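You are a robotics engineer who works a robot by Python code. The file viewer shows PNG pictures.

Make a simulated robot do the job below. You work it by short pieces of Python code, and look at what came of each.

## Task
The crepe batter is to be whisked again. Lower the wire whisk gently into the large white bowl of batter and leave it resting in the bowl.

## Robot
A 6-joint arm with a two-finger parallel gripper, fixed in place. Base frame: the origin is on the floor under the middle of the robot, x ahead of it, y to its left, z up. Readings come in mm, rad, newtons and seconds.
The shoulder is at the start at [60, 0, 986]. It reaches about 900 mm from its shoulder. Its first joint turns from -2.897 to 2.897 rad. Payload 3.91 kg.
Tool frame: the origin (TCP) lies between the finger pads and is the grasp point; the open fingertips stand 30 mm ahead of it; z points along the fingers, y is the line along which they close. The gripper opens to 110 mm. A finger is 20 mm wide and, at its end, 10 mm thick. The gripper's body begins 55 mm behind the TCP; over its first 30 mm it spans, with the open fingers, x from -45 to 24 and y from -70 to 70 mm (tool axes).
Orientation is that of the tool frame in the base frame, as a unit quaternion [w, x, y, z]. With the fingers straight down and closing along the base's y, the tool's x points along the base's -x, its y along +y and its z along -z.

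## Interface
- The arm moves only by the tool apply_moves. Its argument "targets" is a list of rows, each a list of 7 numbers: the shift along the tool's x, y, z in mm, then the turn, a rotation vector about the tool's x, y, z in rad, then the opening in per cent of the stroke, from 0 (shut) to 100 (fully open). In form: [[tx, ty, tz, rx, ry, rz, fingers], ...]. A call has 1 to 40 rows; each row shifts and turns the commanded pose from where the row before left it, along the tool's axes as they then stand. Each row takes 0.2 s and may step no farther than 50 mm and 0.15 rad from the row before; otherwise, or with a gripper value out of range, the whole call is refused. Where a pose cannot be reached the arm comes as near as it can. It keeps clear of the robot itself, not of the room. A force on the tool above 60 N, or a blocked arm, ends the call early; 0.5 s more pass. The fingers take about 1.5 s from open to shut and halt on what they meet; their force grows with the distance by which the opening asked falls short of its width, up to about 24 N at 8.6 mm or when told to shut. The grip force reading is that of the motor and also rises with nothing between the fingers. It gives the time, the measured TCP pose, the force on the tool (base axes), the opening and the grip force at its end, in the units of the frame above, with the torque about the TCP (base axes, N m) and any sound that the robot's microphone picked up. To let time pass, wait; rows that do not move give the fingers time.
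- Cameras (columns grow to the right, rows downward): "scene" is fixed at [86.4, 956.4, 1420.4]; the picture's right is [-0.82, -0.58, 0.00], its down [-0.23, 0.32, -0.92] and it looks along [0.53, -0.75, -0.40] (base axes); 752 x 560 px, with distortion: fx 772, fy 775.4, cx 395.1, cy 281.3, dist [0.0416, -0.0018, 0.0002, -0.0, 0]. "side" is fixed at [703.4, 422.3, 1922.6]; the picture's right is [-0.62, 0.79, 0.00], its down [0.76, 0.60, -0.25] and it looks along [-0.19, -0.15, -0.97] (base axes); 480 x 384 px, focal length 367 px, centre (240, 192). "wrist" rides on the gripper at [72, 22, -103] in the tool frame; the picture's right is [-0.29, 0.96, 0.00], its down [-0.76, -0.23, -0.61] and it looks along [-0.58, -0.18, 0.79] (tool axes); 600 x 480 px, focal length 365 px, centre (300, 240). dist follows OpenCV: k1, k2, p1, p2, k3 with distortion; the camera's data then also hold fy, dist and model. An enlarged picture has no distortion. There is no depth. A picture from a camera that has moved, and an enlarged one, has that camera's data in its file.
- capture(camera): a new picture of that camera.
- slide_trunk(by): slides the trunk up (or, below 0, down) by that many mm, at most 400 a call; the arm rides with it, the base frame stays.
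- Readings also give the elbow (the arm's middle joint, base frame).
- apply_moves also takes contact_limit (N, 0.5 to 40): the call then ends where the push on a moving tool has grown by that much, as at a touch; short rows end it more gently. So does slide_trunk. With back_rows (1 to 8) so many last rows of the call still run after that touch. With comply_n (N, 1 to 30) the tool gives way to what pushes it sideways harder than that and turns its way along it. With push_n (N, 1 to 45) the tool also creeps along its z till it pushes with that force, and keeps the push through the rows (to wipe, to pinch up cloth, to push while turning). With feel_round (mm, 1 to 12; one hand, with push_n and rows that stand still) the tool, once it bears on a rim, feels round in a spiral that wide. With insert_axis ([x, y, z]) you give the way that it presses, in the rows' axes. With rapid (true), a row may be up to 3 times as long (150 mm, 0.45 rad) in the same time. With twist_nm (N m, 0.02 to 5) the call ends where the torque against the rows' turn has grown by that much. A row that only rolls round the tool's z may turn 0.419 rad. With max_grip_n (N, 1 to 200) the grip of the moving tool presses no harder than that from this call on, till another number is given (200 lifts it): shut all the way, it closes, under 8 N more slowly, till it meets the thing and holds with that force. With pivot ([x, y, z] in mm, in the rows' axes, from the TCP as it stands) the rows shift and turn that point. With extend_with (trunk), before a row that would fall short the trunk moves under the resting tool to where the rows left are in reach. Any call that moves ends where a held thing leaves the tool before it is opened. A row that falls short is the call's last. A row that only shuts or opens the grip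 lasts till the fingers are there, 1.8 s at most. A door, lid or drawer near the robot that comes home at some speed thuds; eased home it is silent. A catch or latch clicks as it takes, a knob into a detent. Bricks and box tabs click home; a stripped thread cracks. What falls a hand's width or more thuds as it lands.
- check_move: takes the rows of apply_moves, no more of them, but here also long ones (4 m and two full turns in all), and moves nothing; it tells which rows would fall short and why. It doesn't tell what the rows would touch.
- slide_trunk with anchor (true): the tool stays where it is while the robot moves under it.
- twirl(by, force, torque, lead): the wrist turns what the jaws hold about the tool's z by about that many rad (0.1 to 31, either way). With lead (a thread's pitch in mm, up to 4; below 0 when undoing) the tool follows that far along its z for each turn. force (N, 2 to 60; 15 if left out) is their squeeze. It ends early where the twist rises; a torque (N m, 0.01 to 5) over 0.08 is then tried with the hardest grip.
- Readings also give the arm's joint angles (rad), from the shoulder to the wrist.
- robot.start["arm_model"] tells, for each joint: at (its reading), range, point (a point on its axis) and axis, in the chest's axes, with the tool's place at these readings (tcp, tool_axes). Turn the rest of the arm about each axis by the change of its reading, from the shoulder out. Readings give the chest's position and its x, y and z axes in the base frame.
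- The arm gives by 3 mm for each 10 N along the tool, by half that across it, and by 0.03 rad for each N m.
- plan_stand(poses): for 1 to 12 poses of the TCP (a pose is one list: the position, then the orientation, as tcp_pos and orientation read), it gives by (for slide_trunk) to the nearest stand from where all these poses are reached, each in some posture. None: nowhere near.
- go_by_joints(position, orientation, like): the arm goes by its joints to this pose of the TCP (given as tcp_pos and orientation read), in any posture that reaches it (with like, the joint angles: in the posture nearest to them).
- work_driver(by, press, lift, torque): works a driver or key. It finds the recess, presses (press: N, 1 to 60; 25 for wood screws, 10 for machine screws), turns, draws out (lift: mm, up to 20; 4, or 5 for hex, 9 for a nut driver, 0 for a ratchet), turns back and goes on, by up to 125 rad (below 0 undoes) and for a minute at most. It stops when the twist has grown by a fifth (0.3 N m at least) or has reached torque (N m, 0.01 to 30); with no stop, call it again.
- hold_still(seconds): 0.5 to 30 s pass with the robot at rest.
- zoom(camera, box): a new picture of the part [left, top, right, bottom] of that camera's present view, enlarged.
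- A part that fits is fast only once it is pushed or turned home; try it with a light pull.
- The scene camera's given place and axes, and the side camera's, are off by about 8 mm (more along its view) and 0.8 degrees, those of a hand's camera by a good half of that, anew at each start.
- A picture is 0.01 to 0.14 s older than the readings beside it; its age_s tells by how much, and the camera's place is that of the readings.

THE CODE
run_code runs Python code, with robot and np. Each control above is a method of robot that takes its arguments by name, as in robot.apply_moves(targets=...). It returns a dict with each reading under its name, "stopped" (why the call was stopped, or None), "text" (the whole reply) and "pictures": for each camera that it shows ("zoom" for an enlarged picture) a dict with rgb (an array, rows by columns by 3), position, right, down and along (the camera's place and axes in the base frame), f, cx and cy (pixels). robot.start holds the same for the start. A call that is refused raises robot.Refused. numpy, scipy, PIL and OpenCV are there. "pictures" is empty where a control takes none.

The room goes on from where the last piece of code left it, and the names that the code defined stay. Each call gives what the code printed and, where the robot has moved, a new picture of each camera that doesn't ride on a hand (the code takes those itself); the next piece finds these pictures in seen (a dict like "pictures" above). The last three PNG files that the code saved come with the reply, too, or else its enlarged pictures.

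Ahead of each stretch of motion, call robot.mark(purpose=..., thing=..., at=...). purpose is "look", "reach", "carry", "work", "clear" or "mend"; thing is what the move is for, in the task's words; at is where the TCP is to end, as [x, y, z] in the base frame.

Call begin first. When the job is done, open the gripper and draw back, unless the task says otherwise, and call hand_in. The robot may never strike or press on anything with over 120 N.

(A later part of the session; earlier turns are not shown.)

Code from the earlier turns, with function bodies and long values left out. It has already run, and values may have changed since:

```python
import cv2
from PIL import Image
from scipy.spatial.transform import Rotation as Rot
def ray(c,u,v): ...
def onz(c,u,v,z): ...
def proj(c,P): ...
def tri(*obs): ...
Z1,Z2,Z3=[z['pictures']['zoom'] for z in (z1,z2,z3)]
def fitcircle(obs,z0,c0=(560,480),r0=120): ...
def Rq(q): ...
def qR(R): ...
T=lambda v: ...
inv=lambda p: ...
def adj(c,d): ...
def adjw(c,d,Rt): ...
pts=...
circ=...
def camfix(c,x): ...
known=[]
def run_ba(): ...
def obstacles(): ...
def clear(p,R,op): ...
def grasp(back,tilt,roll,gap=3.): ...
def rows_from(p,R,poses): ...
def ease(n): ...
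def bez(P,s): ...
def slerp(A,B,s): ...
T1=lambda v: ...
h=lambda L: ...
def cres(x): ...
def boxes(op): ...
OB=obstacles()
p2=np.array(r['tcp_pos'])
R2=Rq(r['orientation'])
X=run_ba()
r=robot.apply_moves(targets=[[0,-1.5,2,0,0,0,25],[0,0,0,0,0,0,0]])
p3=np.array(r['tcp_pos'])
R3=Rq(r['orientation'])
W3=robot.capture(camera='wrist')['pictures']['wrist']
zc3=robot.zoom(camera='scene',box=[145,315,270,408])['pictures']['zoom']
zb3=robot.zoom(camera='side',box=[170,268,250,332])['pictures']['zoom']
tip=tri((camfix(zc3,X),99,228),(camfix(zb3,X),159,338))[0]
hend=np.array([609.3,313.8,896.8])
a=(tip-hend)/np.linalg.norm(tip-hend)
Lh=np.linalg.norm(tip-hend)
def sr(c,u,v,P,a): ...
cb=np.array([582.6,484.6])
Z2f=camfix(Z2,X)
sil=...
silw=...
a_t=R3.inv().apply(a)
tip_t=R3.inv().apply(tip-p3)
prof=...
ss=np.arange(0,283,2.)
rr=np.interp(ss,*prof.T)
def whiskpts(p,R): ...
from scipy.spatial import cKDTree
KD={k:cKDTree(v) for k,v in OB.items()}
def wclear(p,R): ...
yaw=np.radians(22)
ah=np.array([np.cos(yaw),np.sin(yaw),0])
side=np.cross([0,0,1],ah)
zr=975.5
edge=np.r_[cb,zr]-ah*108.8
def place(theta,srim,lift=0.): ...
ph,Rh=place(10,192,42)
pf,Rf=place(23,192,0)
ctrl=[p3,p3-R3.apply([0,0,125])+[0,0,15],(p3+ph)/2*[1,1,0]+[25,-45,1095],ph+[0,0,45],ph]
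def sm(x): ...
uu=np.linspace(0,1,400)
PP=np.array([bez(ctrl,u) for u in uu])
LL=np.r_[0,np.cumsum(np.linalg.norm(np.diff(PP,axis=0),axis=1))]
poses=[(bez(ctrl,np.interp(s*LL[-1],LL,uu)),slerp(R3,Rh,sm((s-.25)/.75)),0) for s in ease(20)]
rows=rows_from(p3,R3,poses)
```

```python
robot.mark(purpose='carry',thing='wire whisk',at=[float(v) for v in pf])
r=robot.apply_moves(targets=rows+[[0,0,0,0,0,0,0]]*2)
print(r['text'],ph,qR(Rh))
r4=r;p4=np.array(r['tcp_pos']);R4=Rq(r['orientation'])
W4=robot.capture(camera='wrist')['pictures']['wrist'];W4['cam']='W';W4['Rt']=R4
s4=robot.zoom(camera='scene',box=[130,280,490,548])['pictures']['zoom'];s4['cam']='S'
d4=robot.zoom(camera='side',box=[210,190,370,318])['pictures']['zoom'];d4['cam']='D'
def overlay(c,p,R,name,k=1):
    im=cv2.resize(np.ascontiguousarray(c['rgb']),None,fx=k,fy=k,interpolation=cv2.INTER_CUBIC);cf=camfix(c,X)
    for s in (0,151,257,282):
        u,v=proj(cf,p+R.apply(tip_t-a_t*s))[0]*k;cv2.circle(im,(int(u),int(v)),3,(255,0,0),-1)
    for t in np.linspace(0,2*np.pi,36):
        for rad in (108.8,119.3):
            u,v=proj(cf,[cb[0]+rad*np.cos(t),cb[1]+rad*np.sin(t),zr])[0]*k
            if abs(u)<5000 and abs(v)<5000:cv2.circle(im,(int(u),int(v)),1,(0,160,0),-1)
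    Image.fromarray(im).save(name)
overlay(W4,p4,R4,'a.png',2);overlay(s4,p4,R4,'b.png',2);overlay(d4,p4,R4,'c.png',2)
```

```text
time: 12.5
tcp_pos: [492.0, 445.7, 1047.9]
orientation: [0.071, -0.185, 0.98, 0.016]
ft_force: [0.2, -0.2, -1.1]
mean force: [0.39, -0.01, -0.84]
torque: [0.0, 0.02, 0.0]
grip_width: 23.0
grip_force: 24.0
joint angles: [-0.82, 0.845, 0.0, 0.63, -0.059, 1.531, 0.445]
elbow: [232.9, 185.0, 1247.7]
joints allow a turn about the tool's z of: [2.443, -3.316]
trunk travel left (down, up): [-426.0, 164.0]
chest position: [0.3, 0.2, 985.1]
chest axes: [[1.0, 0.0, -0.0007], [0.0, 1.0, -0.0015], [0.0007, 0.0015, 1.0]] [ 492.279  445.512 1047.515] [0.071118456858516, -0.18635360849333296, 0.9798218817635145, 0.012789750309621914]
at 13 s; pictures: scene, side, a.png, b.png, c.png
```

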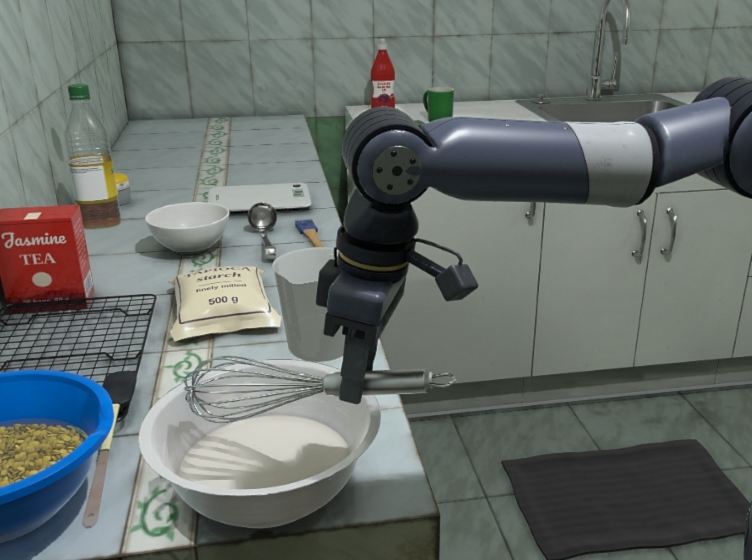

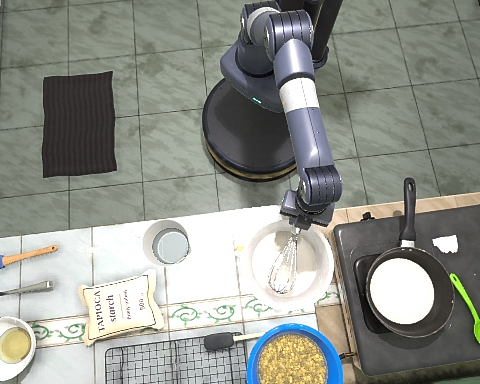

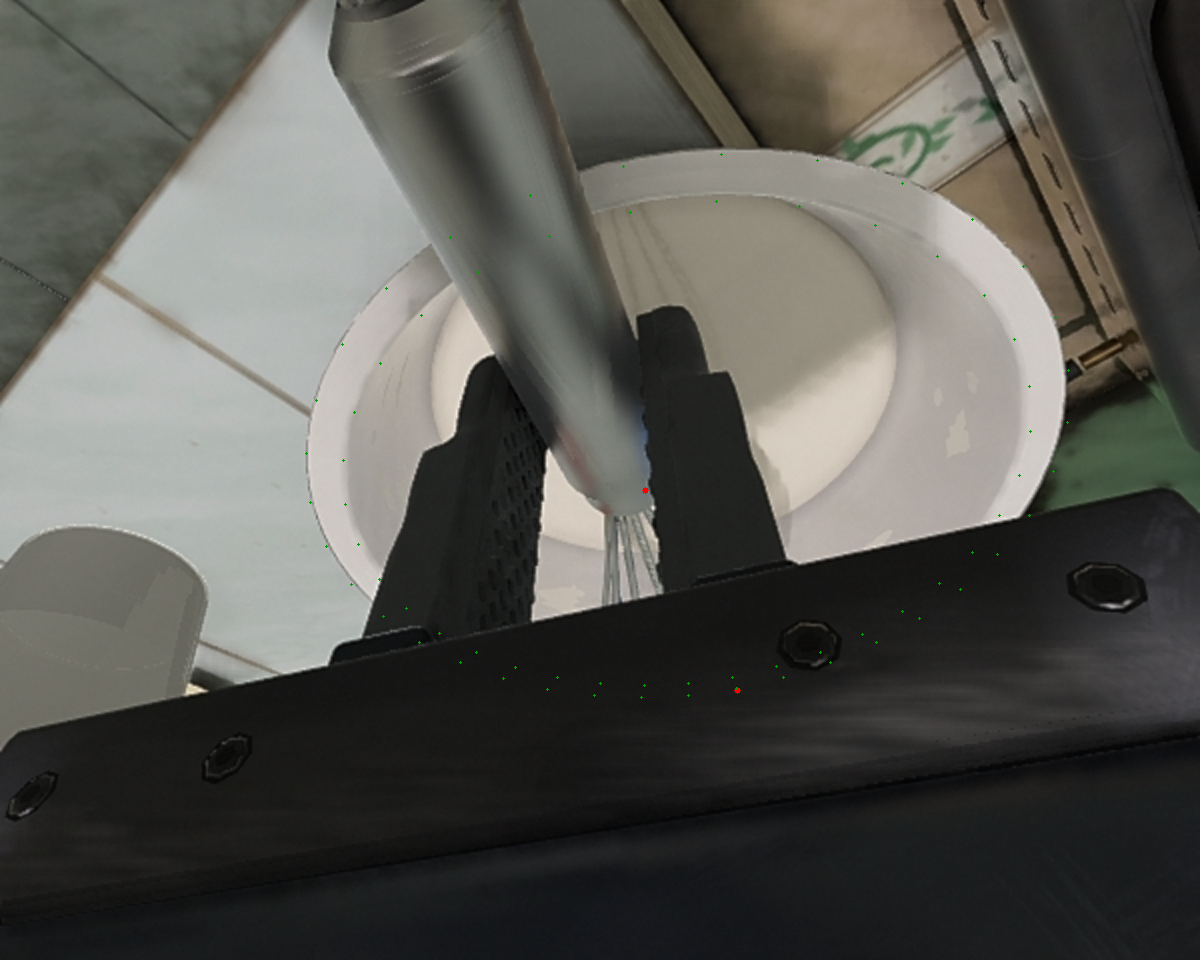

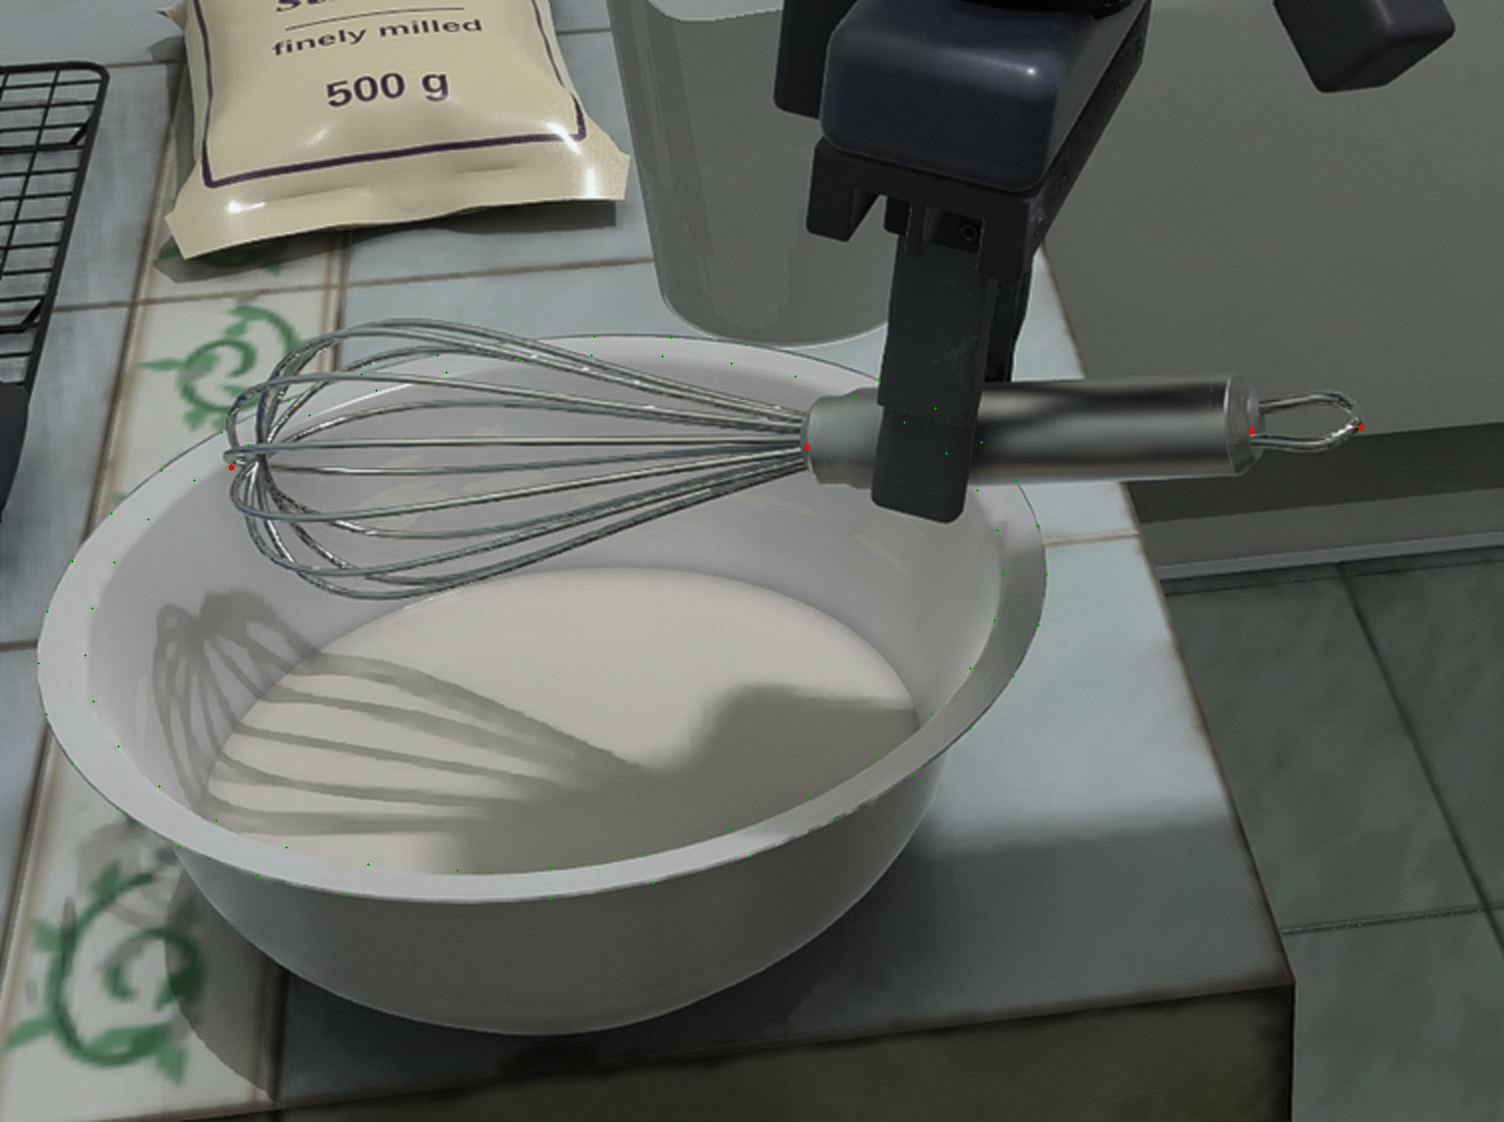

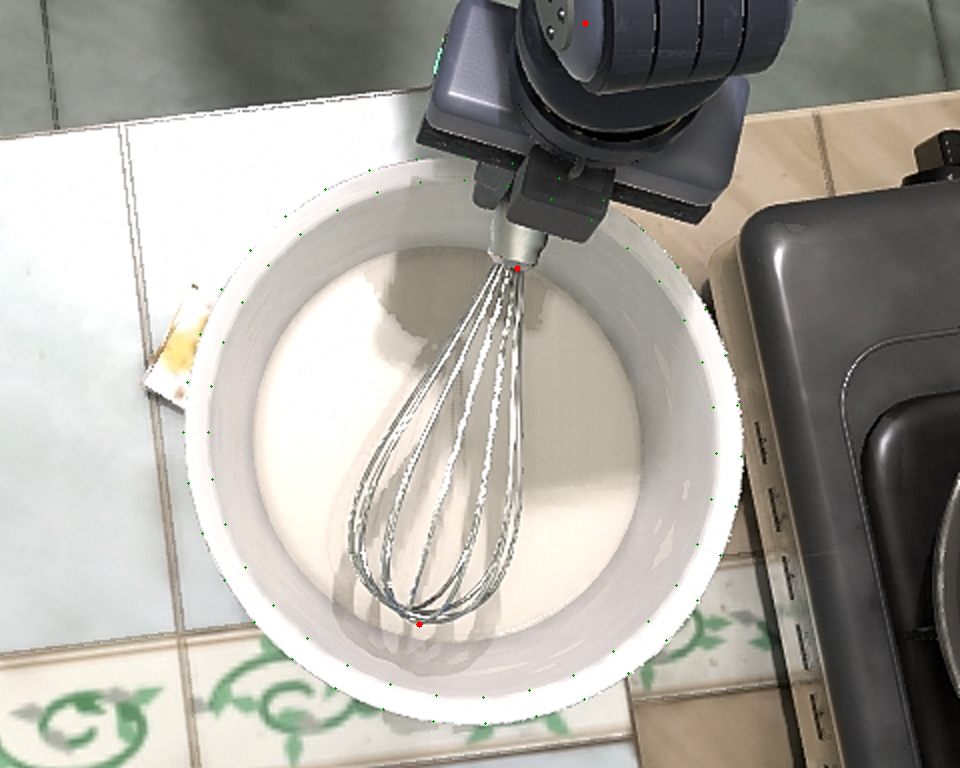

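```python
T4=lambda v:p4+R4.apply(v)
known+= [(s4,T4([-22.8,54.8,-55.5]),807/2,231/2),(s4,T4([22.8,54.8,-55.5]),1021/2,284/2),(s4,T4([-22.8,54.8,-74.7]),815/2,146/2),(s4,T4([22.8,54.8,-74.7]),1032/2,199/2),
         (s4,T4([-10,21.5,30]),869/2,503/2),(s4,T4([10,21.5,30]),960/2,526/2),(d4,T4([-22.8,-54.8,-55.5]),416/2,145/2),(d4,T4([-22.8,54.8,-55.5]),699/2,224/2)]
circ['rim'][0].append((W4,h([(583,170),(730,149),(900,178),(1020,262),(1066,380),(1030,505),(428,247),(340,340),(307,455),(345,575)])))
circ['rimi'][0].append((W4,h([(597,211),(730,193),(880,222),(1000,322),(1026,420),(450,282),(347,440)])))
circ['bat'][0].append((W4,h([(850,245),(896,350),(850,470),(432,380)])))
pts['joint'].append((W4,98/2,275/2))
del pts['speck']
X=run_ba()
s4f=camfix(s4,X);d4f=camfix(d4,X)
def ony(c,u,v):
    o,d=ray(c,u,v);o=R4.inv().apply(o-p4);d=R4.inv().apply(d);return o-d*o[1]/d[1]
Q=[ony(s4f,u/2,v/2) for u,v in[(230,461),(812,440),(1000,432),(1230,423),(1361,417)]];print(np.array(Q))
print(R4.inv().apply(tri((s4f,115,230.5),(d4f,415/2,620/2))[0]-p4))
```

```text
g [ 0.2 -0.4] g [-2.4 -0. ] g [-0.7 -0.3] g [-0.2  0.3] g [ 0.5 -0.5] g [0.7 0.2] g [0.2 0.5] g [0.5 0.2] g [-0.5  0.3] g [-0.2 -0. ] g [-0.1  0.3] g [-0.7  0. ] g [0.1 0.2] g [ 0.4 -0. ] g [-0.3 -0.7] g [-0.3 -1. ] g [0.7 0. ] g [-0.1  0.1] k [ 0.1 -1.3] k [ 0.7 -0.2] k [-2.1 -0.1] k [0.  0.2] k [0.  0.1] k [-0.2 -0.1] k [ 0.1 -0.1] k [ 0.5 -0.9] k [ 0.9 -0. ] k [0.4 0. ] k [0.7 0.6] k [-1.  -0.1] k [-1.2 -0.2] k [-0.9  0.2] k [-1.1  0.2] k [-0.9  0.3] k [-1.6  0.2] k [0.1 0.5] k [-0.2  0.8] 
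 corner [416.482 415.281 886.534] [ 0.2 -0.   0.   0.5]
 joint [555.229 274.934 886.096] [ 0.   0.2  0.3  0.5  0.3  1.  -0.3 -0.3]
 joint2 [695.062 134.121 887.32 ] [0.2 0.2 0.2 0.6]
 tip [849.728 399.841 926.653] [ 0.2 -0.   0.1  0.5]
 spout [ 718.751  283.778 1015.416] [-0.5  0.1 -0.1 -1.7]
 ring [586.105 308.708 894.787] [ 2.9 -0.2 -0.3  0.6]
 s1 [ 415.42    51.322 1310.331] [ 0.1 -0.  -0.   0.1]
 s2 [ 404.452   50.442 1310.275] [ 0.2 -0.1 -0.1  0.4]
 sachet [648.077 361.807 891.957] [ 0.7 -5.2  1.1  0.6 -0.7  1.1]
 cross [723.95  443.233 884.314] [-0.1 -2.9  0.9  0.3 -0.1  1.4]
 rim [582.761 485.067 975.483 119.467] [-0.1  0.4 -0.8 -0.3 -1.8 -0.7  0.2  0.6  0.2 -0.2  0.  -0.  -0.  -0.2
 -0.4  0.4  0.2 -0.4  0.4 -0.  -0.7 -0.3  1.4  2.8  0.9  0.7  0.5 -0.1
 -0.7 -1.2  0.6  0.4 -0.4 -0.1]
 rimi [582.532 484.947 973.81  108.953] [ 0.4  0.1 -0.8 -0.5 -0.4  0.2  0.4  0.3  0.6  0.6  0.1 -0.9 -0.5  0.5
 -0.4]
 bat [583.298 485.4   920.645  87.955] [-0.2  0.6 -0.3  0.2 -0.2 -0.5  0.4 -0.7  0.1  0.3  0.1  0.2 -0.1  0.2
 -0.1  0.1 -0.9  0.1  0.4]
 jug [ 739.047  213.982 1016.041   59.017] [ 0.8  0.2  0.6 -0.8 -0.1 -0.6 -0.6  0.3  1.1  0.9 -1.  -1. ]
 [  8.28   -6.267  -5.458   0.006   0.001  -0.009   2.392   0.144  10.146
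   0.003   0.002   0.001  -1.214   1.333   3.366  -0.001  -0.002  -0.
  22.781  55.041 -55.449 -74.725]
[[-174.347    0.      79.265]
 [ -28.791    0.      30.693]
 [  14.868    0.      15.792]
 [  66.29     0.      -1.548]
 [  94.597    0.     -11.325]]
[-171.924    2.086   77.113]
at 13 s; pictures: none, as the robot has not moved
```

```python
a_t=np.array([-0.949,0.002,0.315]);a_t/=np.linalg.norm(a_t);tip_t=np.array([-172,0.5,77.7])
cb=np.array([582.7,485.]);zr=975.;edge=np.r_[cb,zr]-ah*109.
inner=np.array([(0,889.5),(52,889.5),(63,897),(75,908),(84,917),(88,921),(93.5,936),(99.8,951),(109,975),(119.5,975.5)])
def gap(p,R):
    P=whiskpts(p,R);rad=np.linalg.norm(P[:,:2]-cb,axis=1);g=(P[:,2]-np.interp(rad,*inner.T,right=0)).reshape(len(ss),-1).min(1)
    F=np.array([p+R.apply([x,y,30]) for x in(-10,10) for y in(-21.5,21.5,-28,28)]);fr=np.linalg.norm(F[:,:2]-cb,axis=1)
    return round(g[ss<140].min(),1),round(g[ss>150].min(),1),round(P[:,2].min(),1),np.round(fr[[5,7]],1),round(F[5,2],1)
for srim in (190,193,196,200):
    for th in (16,18,20,22,24): print(srim,th,gap(*place(th,srim,1)))
```

```text
190 16 (np.float64(16.6), np.float64(1.0), np.float64(910.9), array([109.1, 110.5]), np.float64(974.7))
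190 18 (np.float64(12.3), np.float64(1.0), np.float64(905.4), array([109.1, 110.6]), np.float64(974.7))
190 20 (np.float64(8.2), np.float64(1.0), np.float64(900.1), array([109.2, 110.6]), np.float64(974.6))
190 22 (np.float64(4.4), np.float64(1.0), np.float64(894.9), array([109.2, 110.7]), np.float64(974.5))
190 24 (np.float64(0.3), np.float64(1.0), np.float64(889.8), array([109.3, 110.7]), np.float64(974.5))
193 16 (np.float64(13.2), np.float64(1.2), np.float64(910.0), array([106.3, 107.8]), np.float64(973.9))
193 18 (np.float64(8.7), np.float64(1.3), np.float64(904.5), array([106.4, 107.8]), np.float64(973.7))
193 20 (np.float64(4.6), np.float64(1.3), np.float64(899.1), array([106.4, 107.9]), np.float64(973.6))
193 22 (np.float64(0.7), np.float64(1.3), np.float64(893.8), array([106.5, 108. ]), np.float64(973.4))
193 24 (np.float64(-2.9), np.float64(1.4), np.float64(888.5), array([106.6, 108.1]), np.float64(973.2))
196 16 (np.float64(9.6), np.float64(1.0), np.float64(909.2), array([103.5, 105. ]), np.float64(973.1))
196 18 (np.float64(5.2), np.float64(1.0), np.float64(903.6), array([103.6, 105.1]), np.float64(972.8))
196 20 (np.float64(1.0), np.float64(1.0), np.float64(898.1), array([103.7, 105.2]), np.float64(972.5))
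196 22 (np.float64(-3.0), np.float64(1.0), np.float64(892.6), array([103.8, 105.3]), np.float64(972.3))
196 24 (np.float64(-6.6), np.float64(1.0), np.float64(887.3), array([103.9, 105.4]), np.float64(972.0))
200 16 (np.float64(4.6), np.float64(1.0), np.float64(908.1), array([ 99.7, 101.3]), np.float64(972.0))
200 18 (np.float64(0.2), np.float64(1.0), np.float64(902.4), array([ 99.8, 101.4]), np.float64(971.6))
200 20 (np.float64(-3.9), np.float64(1.0), np.float64(896.7), array([100. , 101.6]), np.float64(971.2))
200 22 (np.float64(-7.9), np.float64(1.0), np.float64(891.1), array([100.2, 101.7]), np.float64(970.8))
200 24 (np.float64(-11.6), np.float64(1.0), np.float64(885.7), array([100.4, 101.9]), np.float64(970.4))
at 13 s; pictures: none, as the robot has not moved
```

```python
pa,Ra=place(10,192,42);dp=p4-pa;dR=(R4*Ra.inv()).as_rotvec()
poses=[];N=12
for i,s in enumerate(ease(N)):
    q,Q=place(10+7*(i+1)/N,192+3*s,42+(1.5-42)*s);poses.append((q+dp*(1-s),Rot.from_rotvec(dR*(1-s))*Q,0))
for th in np.arange(17.55,25.1,0.55): poses.append((*place(th,195,1.5),0))
robot.mark(purpose='carry',thing='wire whisk',at=[float(v) for v in place(21,195,1.5)[0]])
r=robot.apply_moves(targets=rows_from(p4,R4,poses),contact_limit=3,twist_nm=0.08)
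print(r['text'])
p5=np.array(r['tcp_pos']);R5=Rq(r['orientation'])
print('tilt',np.degrees(np.arcsin(-R5.apply(a_t)[2])),gap(p5,R5))
W5=robot.capture(camera='wrist')['pictures']['wrist'];W5['cam']='W';W5['Rt']=R5
s5=robot.zoom(camera='scene',box=[130,280,490,548])['pictures']['zoom'];s5['cam']='S'
d5=robot.zoom(camera='side',box=[210,190,370,318])['pictures']['zoom'];d5['cam']='D'
overlay(W5,p5,R5,'a.png',2);overlay(s5,p5,R5,'b.png',2);overlay(d5,p5,R5,'c.png',2)
```

```text
time: 15.6
tcp_pos: [493.1, 449.2, 1005.4]
orientation: [0.017, -0.193, 0.981, 0.001]
ft_force: [1.0, 0.7, 0.2]
torque: [0.03, -0.03, 0.0]
grip_width: 23.0
grip_force: 24.3
joint angles: [-0.808, 0.949, 0.0, 0.564, -0.016, 1.597, 0.419]
elbow: [250.7, 201.0, 1221.7]
joints allow a turn about the tool's z of: [2.443, -3.316]
trunk travel left (down, up): [-426.0, 164.0]
chest position: [0.4, 1.8, 984.6]
chest axes: [[1.0, 0.0, -0.0008], [0.0, 1.0, -0.0016], [0.0008, 0.0016, 1.0]]
stopped in row 13: the force on the tool changed by as much as was asked; the commanded pose now lies on the row's line, as far along as the tool got
tilt 16.429065034211334 (np.float64(14.6), np.float64(1.9), np.float64(910.0), array([107.8, 109.3]), np.float64(975.0))
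at 16 s; pictures: scene, side, a.png, b.png, c.png
```

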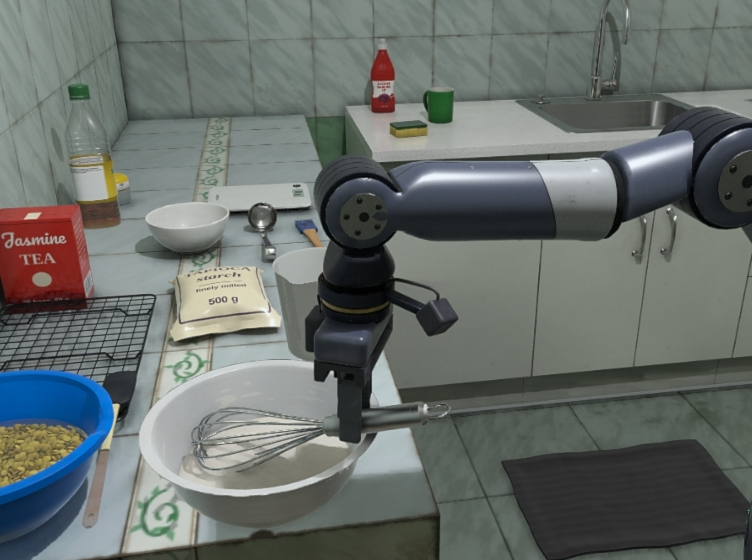

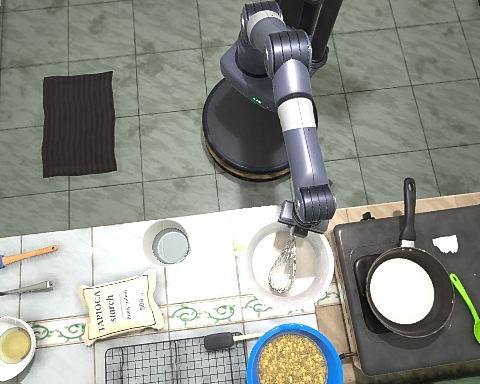

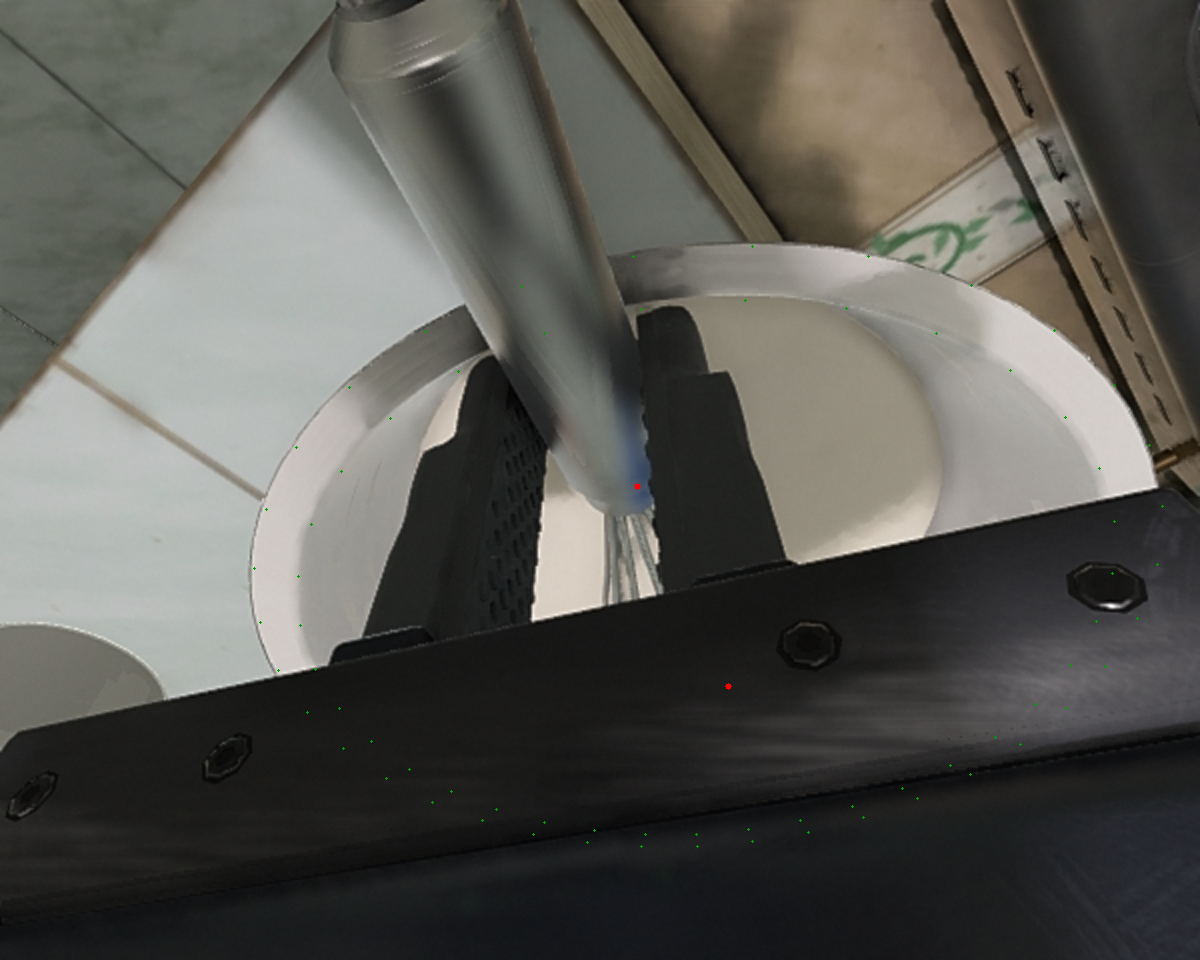

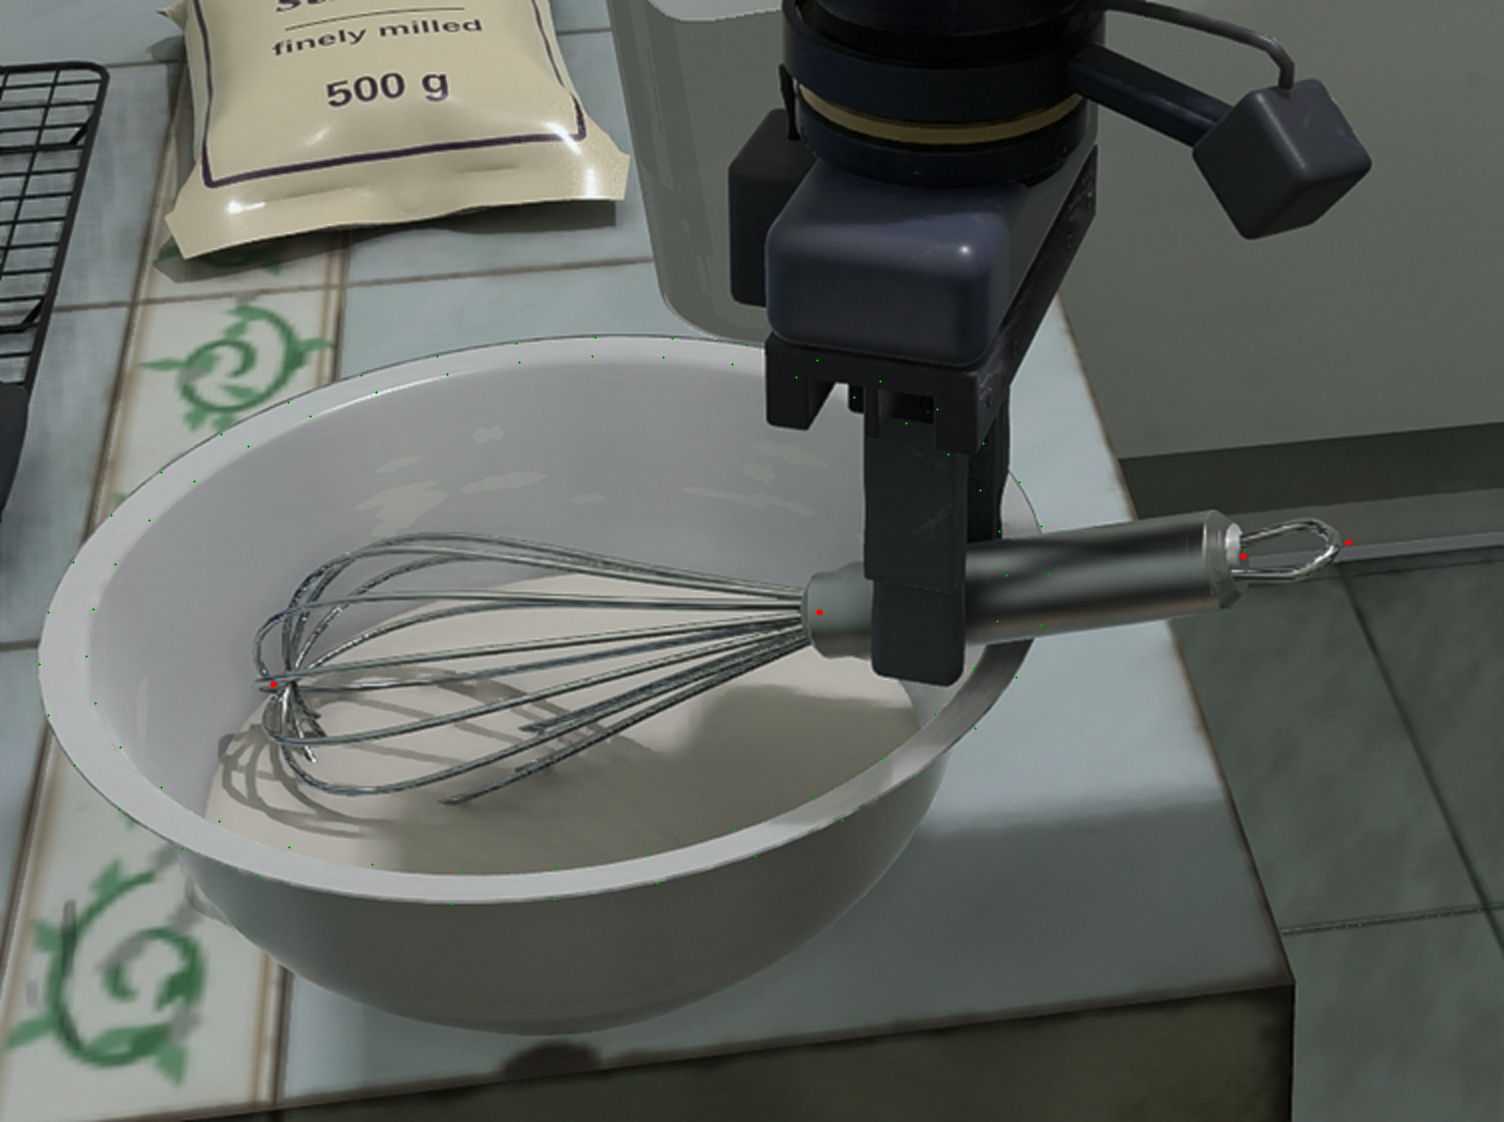

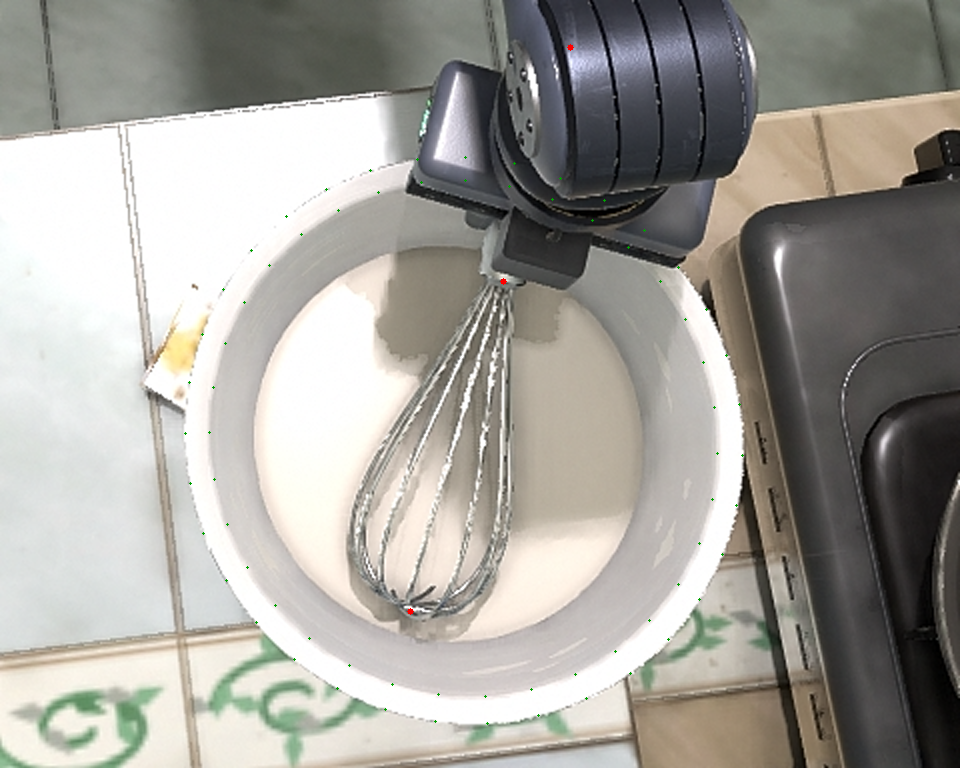

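```python
d5_=R5.apply(a_t);n5=np.cross(d5_,side)
piv=p5+R5.apply(tip_t)-d5_*195-n5*11.4
poses=[]
for i,dth in enumerate(np.arange(0.55,8.9,0.55)):
    Q=Rot.from_rotvec(side*np.radians(dth));k=min(1,(i+1)/3)
    poses.append((piv+Q.apply(p5-piv)+k*(ah*2.5+[0,0,0.6]),Q*R5,0))
print([gap(q,Q)[:2] for q,Q,g in poses[::3]])
robot.mark(purpose='carry',thing='wire whisk',at=[float(v) for v in poses[9][0]])
r=robot.apply_moves(targets=rows_from(p5,R5,poses),contact_limit=3,twist_nm=0.08)
print(r['text'])
p6=np.array(r['tcp_pos']);R6=Rq(r['orientation'])
print('tilt',np.degrees(np.arcsin(-R6.apply(a_t)[2])),gap(p6,R6))
def look(p,R):
    W=robot.capture(camera='wrist')['pictures']['wrist'];W['cam']='W';W['Rt']=R
    s=robot.zoom(camera='scene',box=[130,280,490,548])['pictures']['zoom'];s['cam']='S'
    d=robot.zoom(camera='side',box=[210,190,370,318])['pictures']['zoom'];d['cam']='D'
    overlay(W,p,R,'a.png',2);overlay(s,p,R,'b.png',2);overlay(d,p,R,'c.png',2);return W,s,d
W6,s6,d6=look(p6,R6)
```

```text
[(np.float64(12.8), np.float64(2.6)), (np.float64(8.0), np.float64(3.6)), (np.float64(4.6), np.float64(3.6)), (np.float64(1.4), np.float64(3.5)), (np.float64(-1.6), np.float64(3.5)), (np.float64(-4.5), np.float64(3.4))]
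time: 18.3
tcp_pos: [499.3, 450.2, 1005.3]
orientation: [-0.032, -0.193, 0.981, -0.009]
ft_force: [-1.2, -1.1, 0.1]
torque: [-0.04, -0.02, -0.02]
grip_width: 23.0
grip_force: 24.2
joint angles: [-0.789, 1.063, 0.0, 0.353, 0.024, 1.787, 0.405]
elbow: [273.5, 215.6, 1189.0]
joints allow a turn about the tool's z of: [2.618, -3.316]
trunk travel left (down, up): [-426.0, 164.0]
chest position: [0.4, 1.7, 984.6]
chest axes: [[1.0, 0.0, -0.0008], [0.0, 1.0, -0.0016], [0.0008, 0.0016, 1.0]]
stopped in row 11: the torque grew by the amount asked; the commanded pose is now the measured one
tilt 22.159171877505184 (np.float64(1.1), np.float64(4.7), np.float64(896.0), array([104.4, 105.9]), np.float64(975.9))
at 18 s; pictures: scene, side, a.png, b.png, c.png
```

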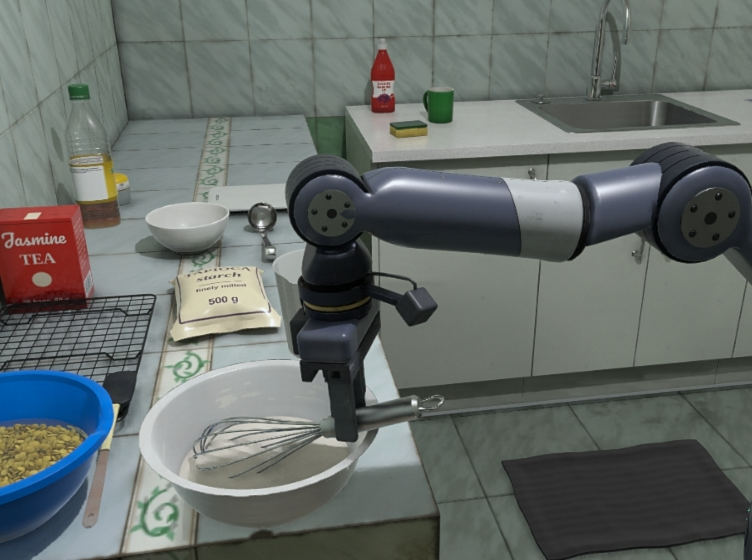

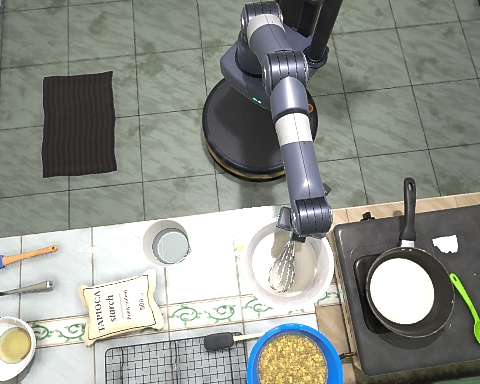

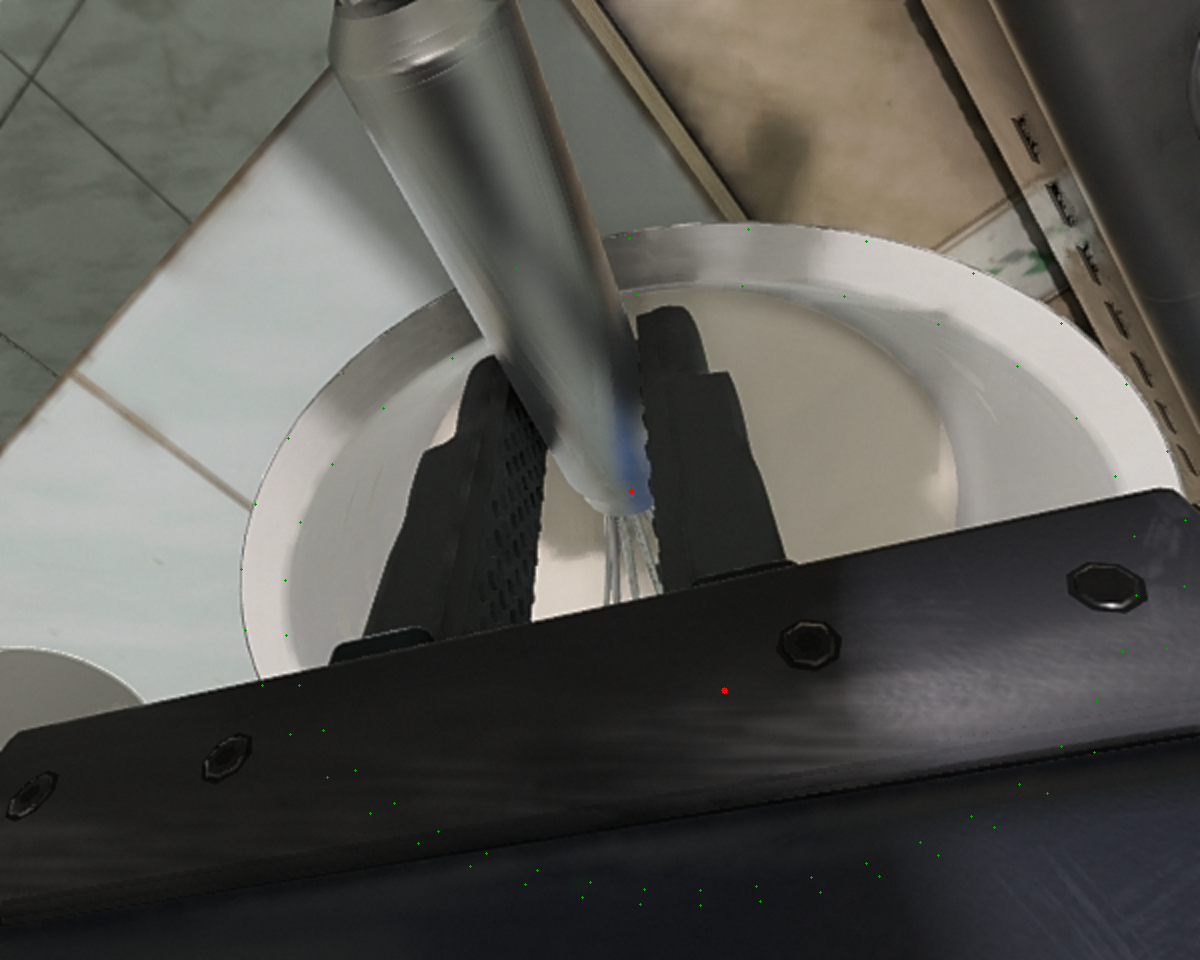

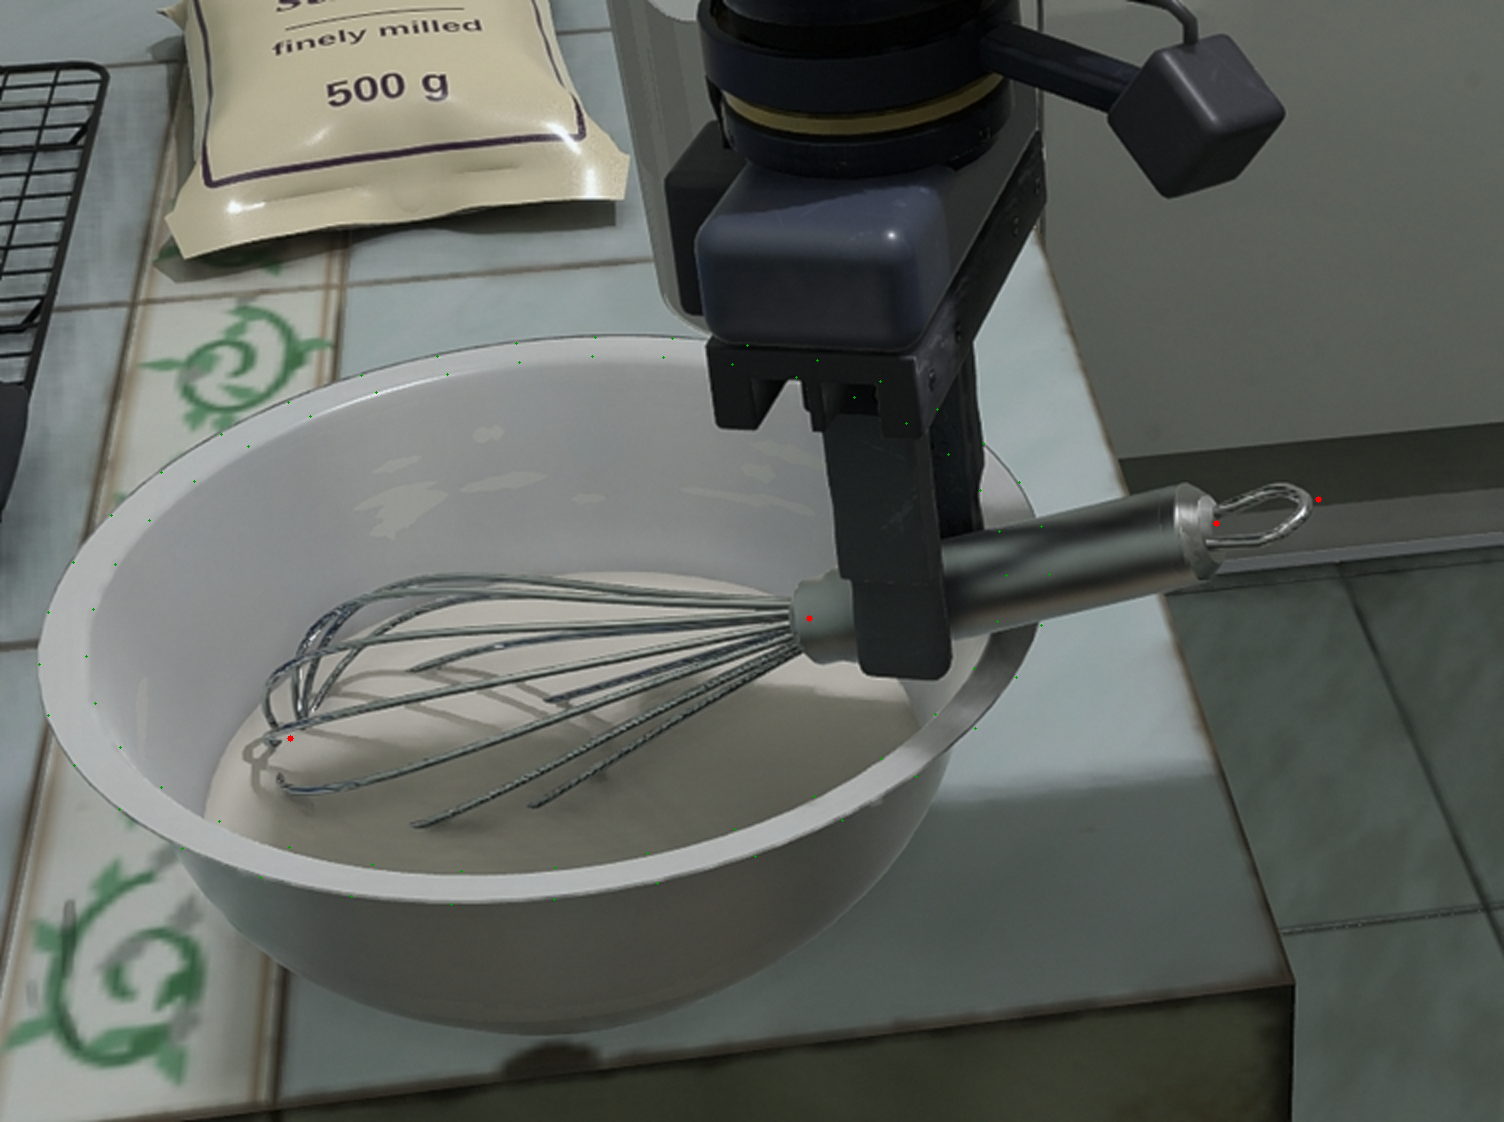

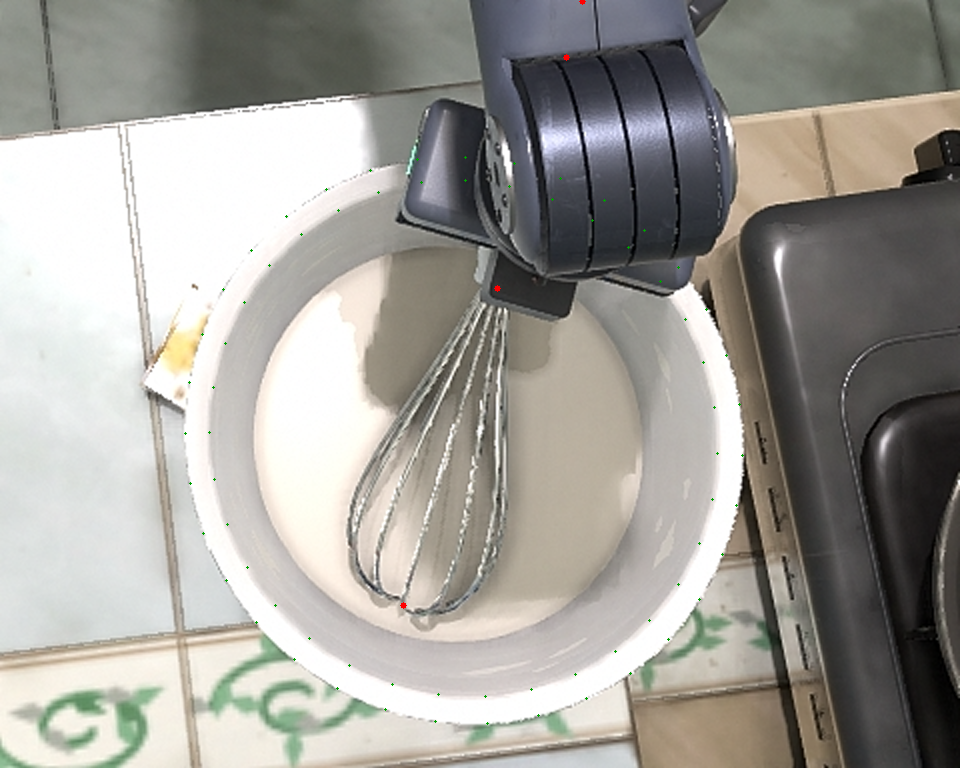

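```python
d6_=R6.apply(a_t);piv=p6+R6.apply(tip_t)-d6_*30
poses=[]
for i in range(1,5):
    Q=Rot.from_rotvec(-side*np.radians(0.3*i));poses.append((piv+Q.apply(p6-piv),Q*R6,0))
robot.mark(purpose='carry',thing='wire whisk',at=[float(v) for v in poses[-1][0]])
r=robot.apply_moves(targets=rows_from(p6,R6,poses),contact_limit=2)
print(r['text'],poses[-1][0])
p7=np.array(r['tcp_pos']);R7=Rq(r['orientation'])
print('tilt',np.degrees(np.arcsin(-R7.apply(a_t)[2])),gap(p7,R7))
W7,s7,d7=look(p7,R7)
```

```text
time: 19.9
tcp_pos: [497.6, 449.9, 1002.2]
orientation: [-0.026, -0.193, 0.981, -0.006]
ft_force: [0.2, 1.1, -0.6]
torque: [-0.02, -0.03, -0.01]
grip_width: 23.0
grip_force: 23.9
joint angles: [-0.792, 1.045, 0.0, 0.393, 0.021, 1.752, 0.407]
elbow: [273.1, 213.0, 1195.8]
joints allow a turn about the tool's z of: [2.443, -3.316]
trunk travel left (down, up): [-426.0, 164.0]
chest position: [0.4, 1.8, 984.6]
chest axes: [[1.0, 0.0, -0.0009], [0.0, 1.0, -0.0016], [0.0009, 0.0016, 1.0]]
stopped in row 4: the force on the tool changed by as much as was asked; the commanded pose now lies on the row's line, as far along as the tool got [ 497.821  449.603 1002.378]
tilt 21.418542343366454 (np.float64(0.4), np.float64(0.7), np.float64(894.6), array([105.8, 107.3]), np.float64(972.7))
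at 20 s; pictures: scene, side, a.png, b.png, c.png
```

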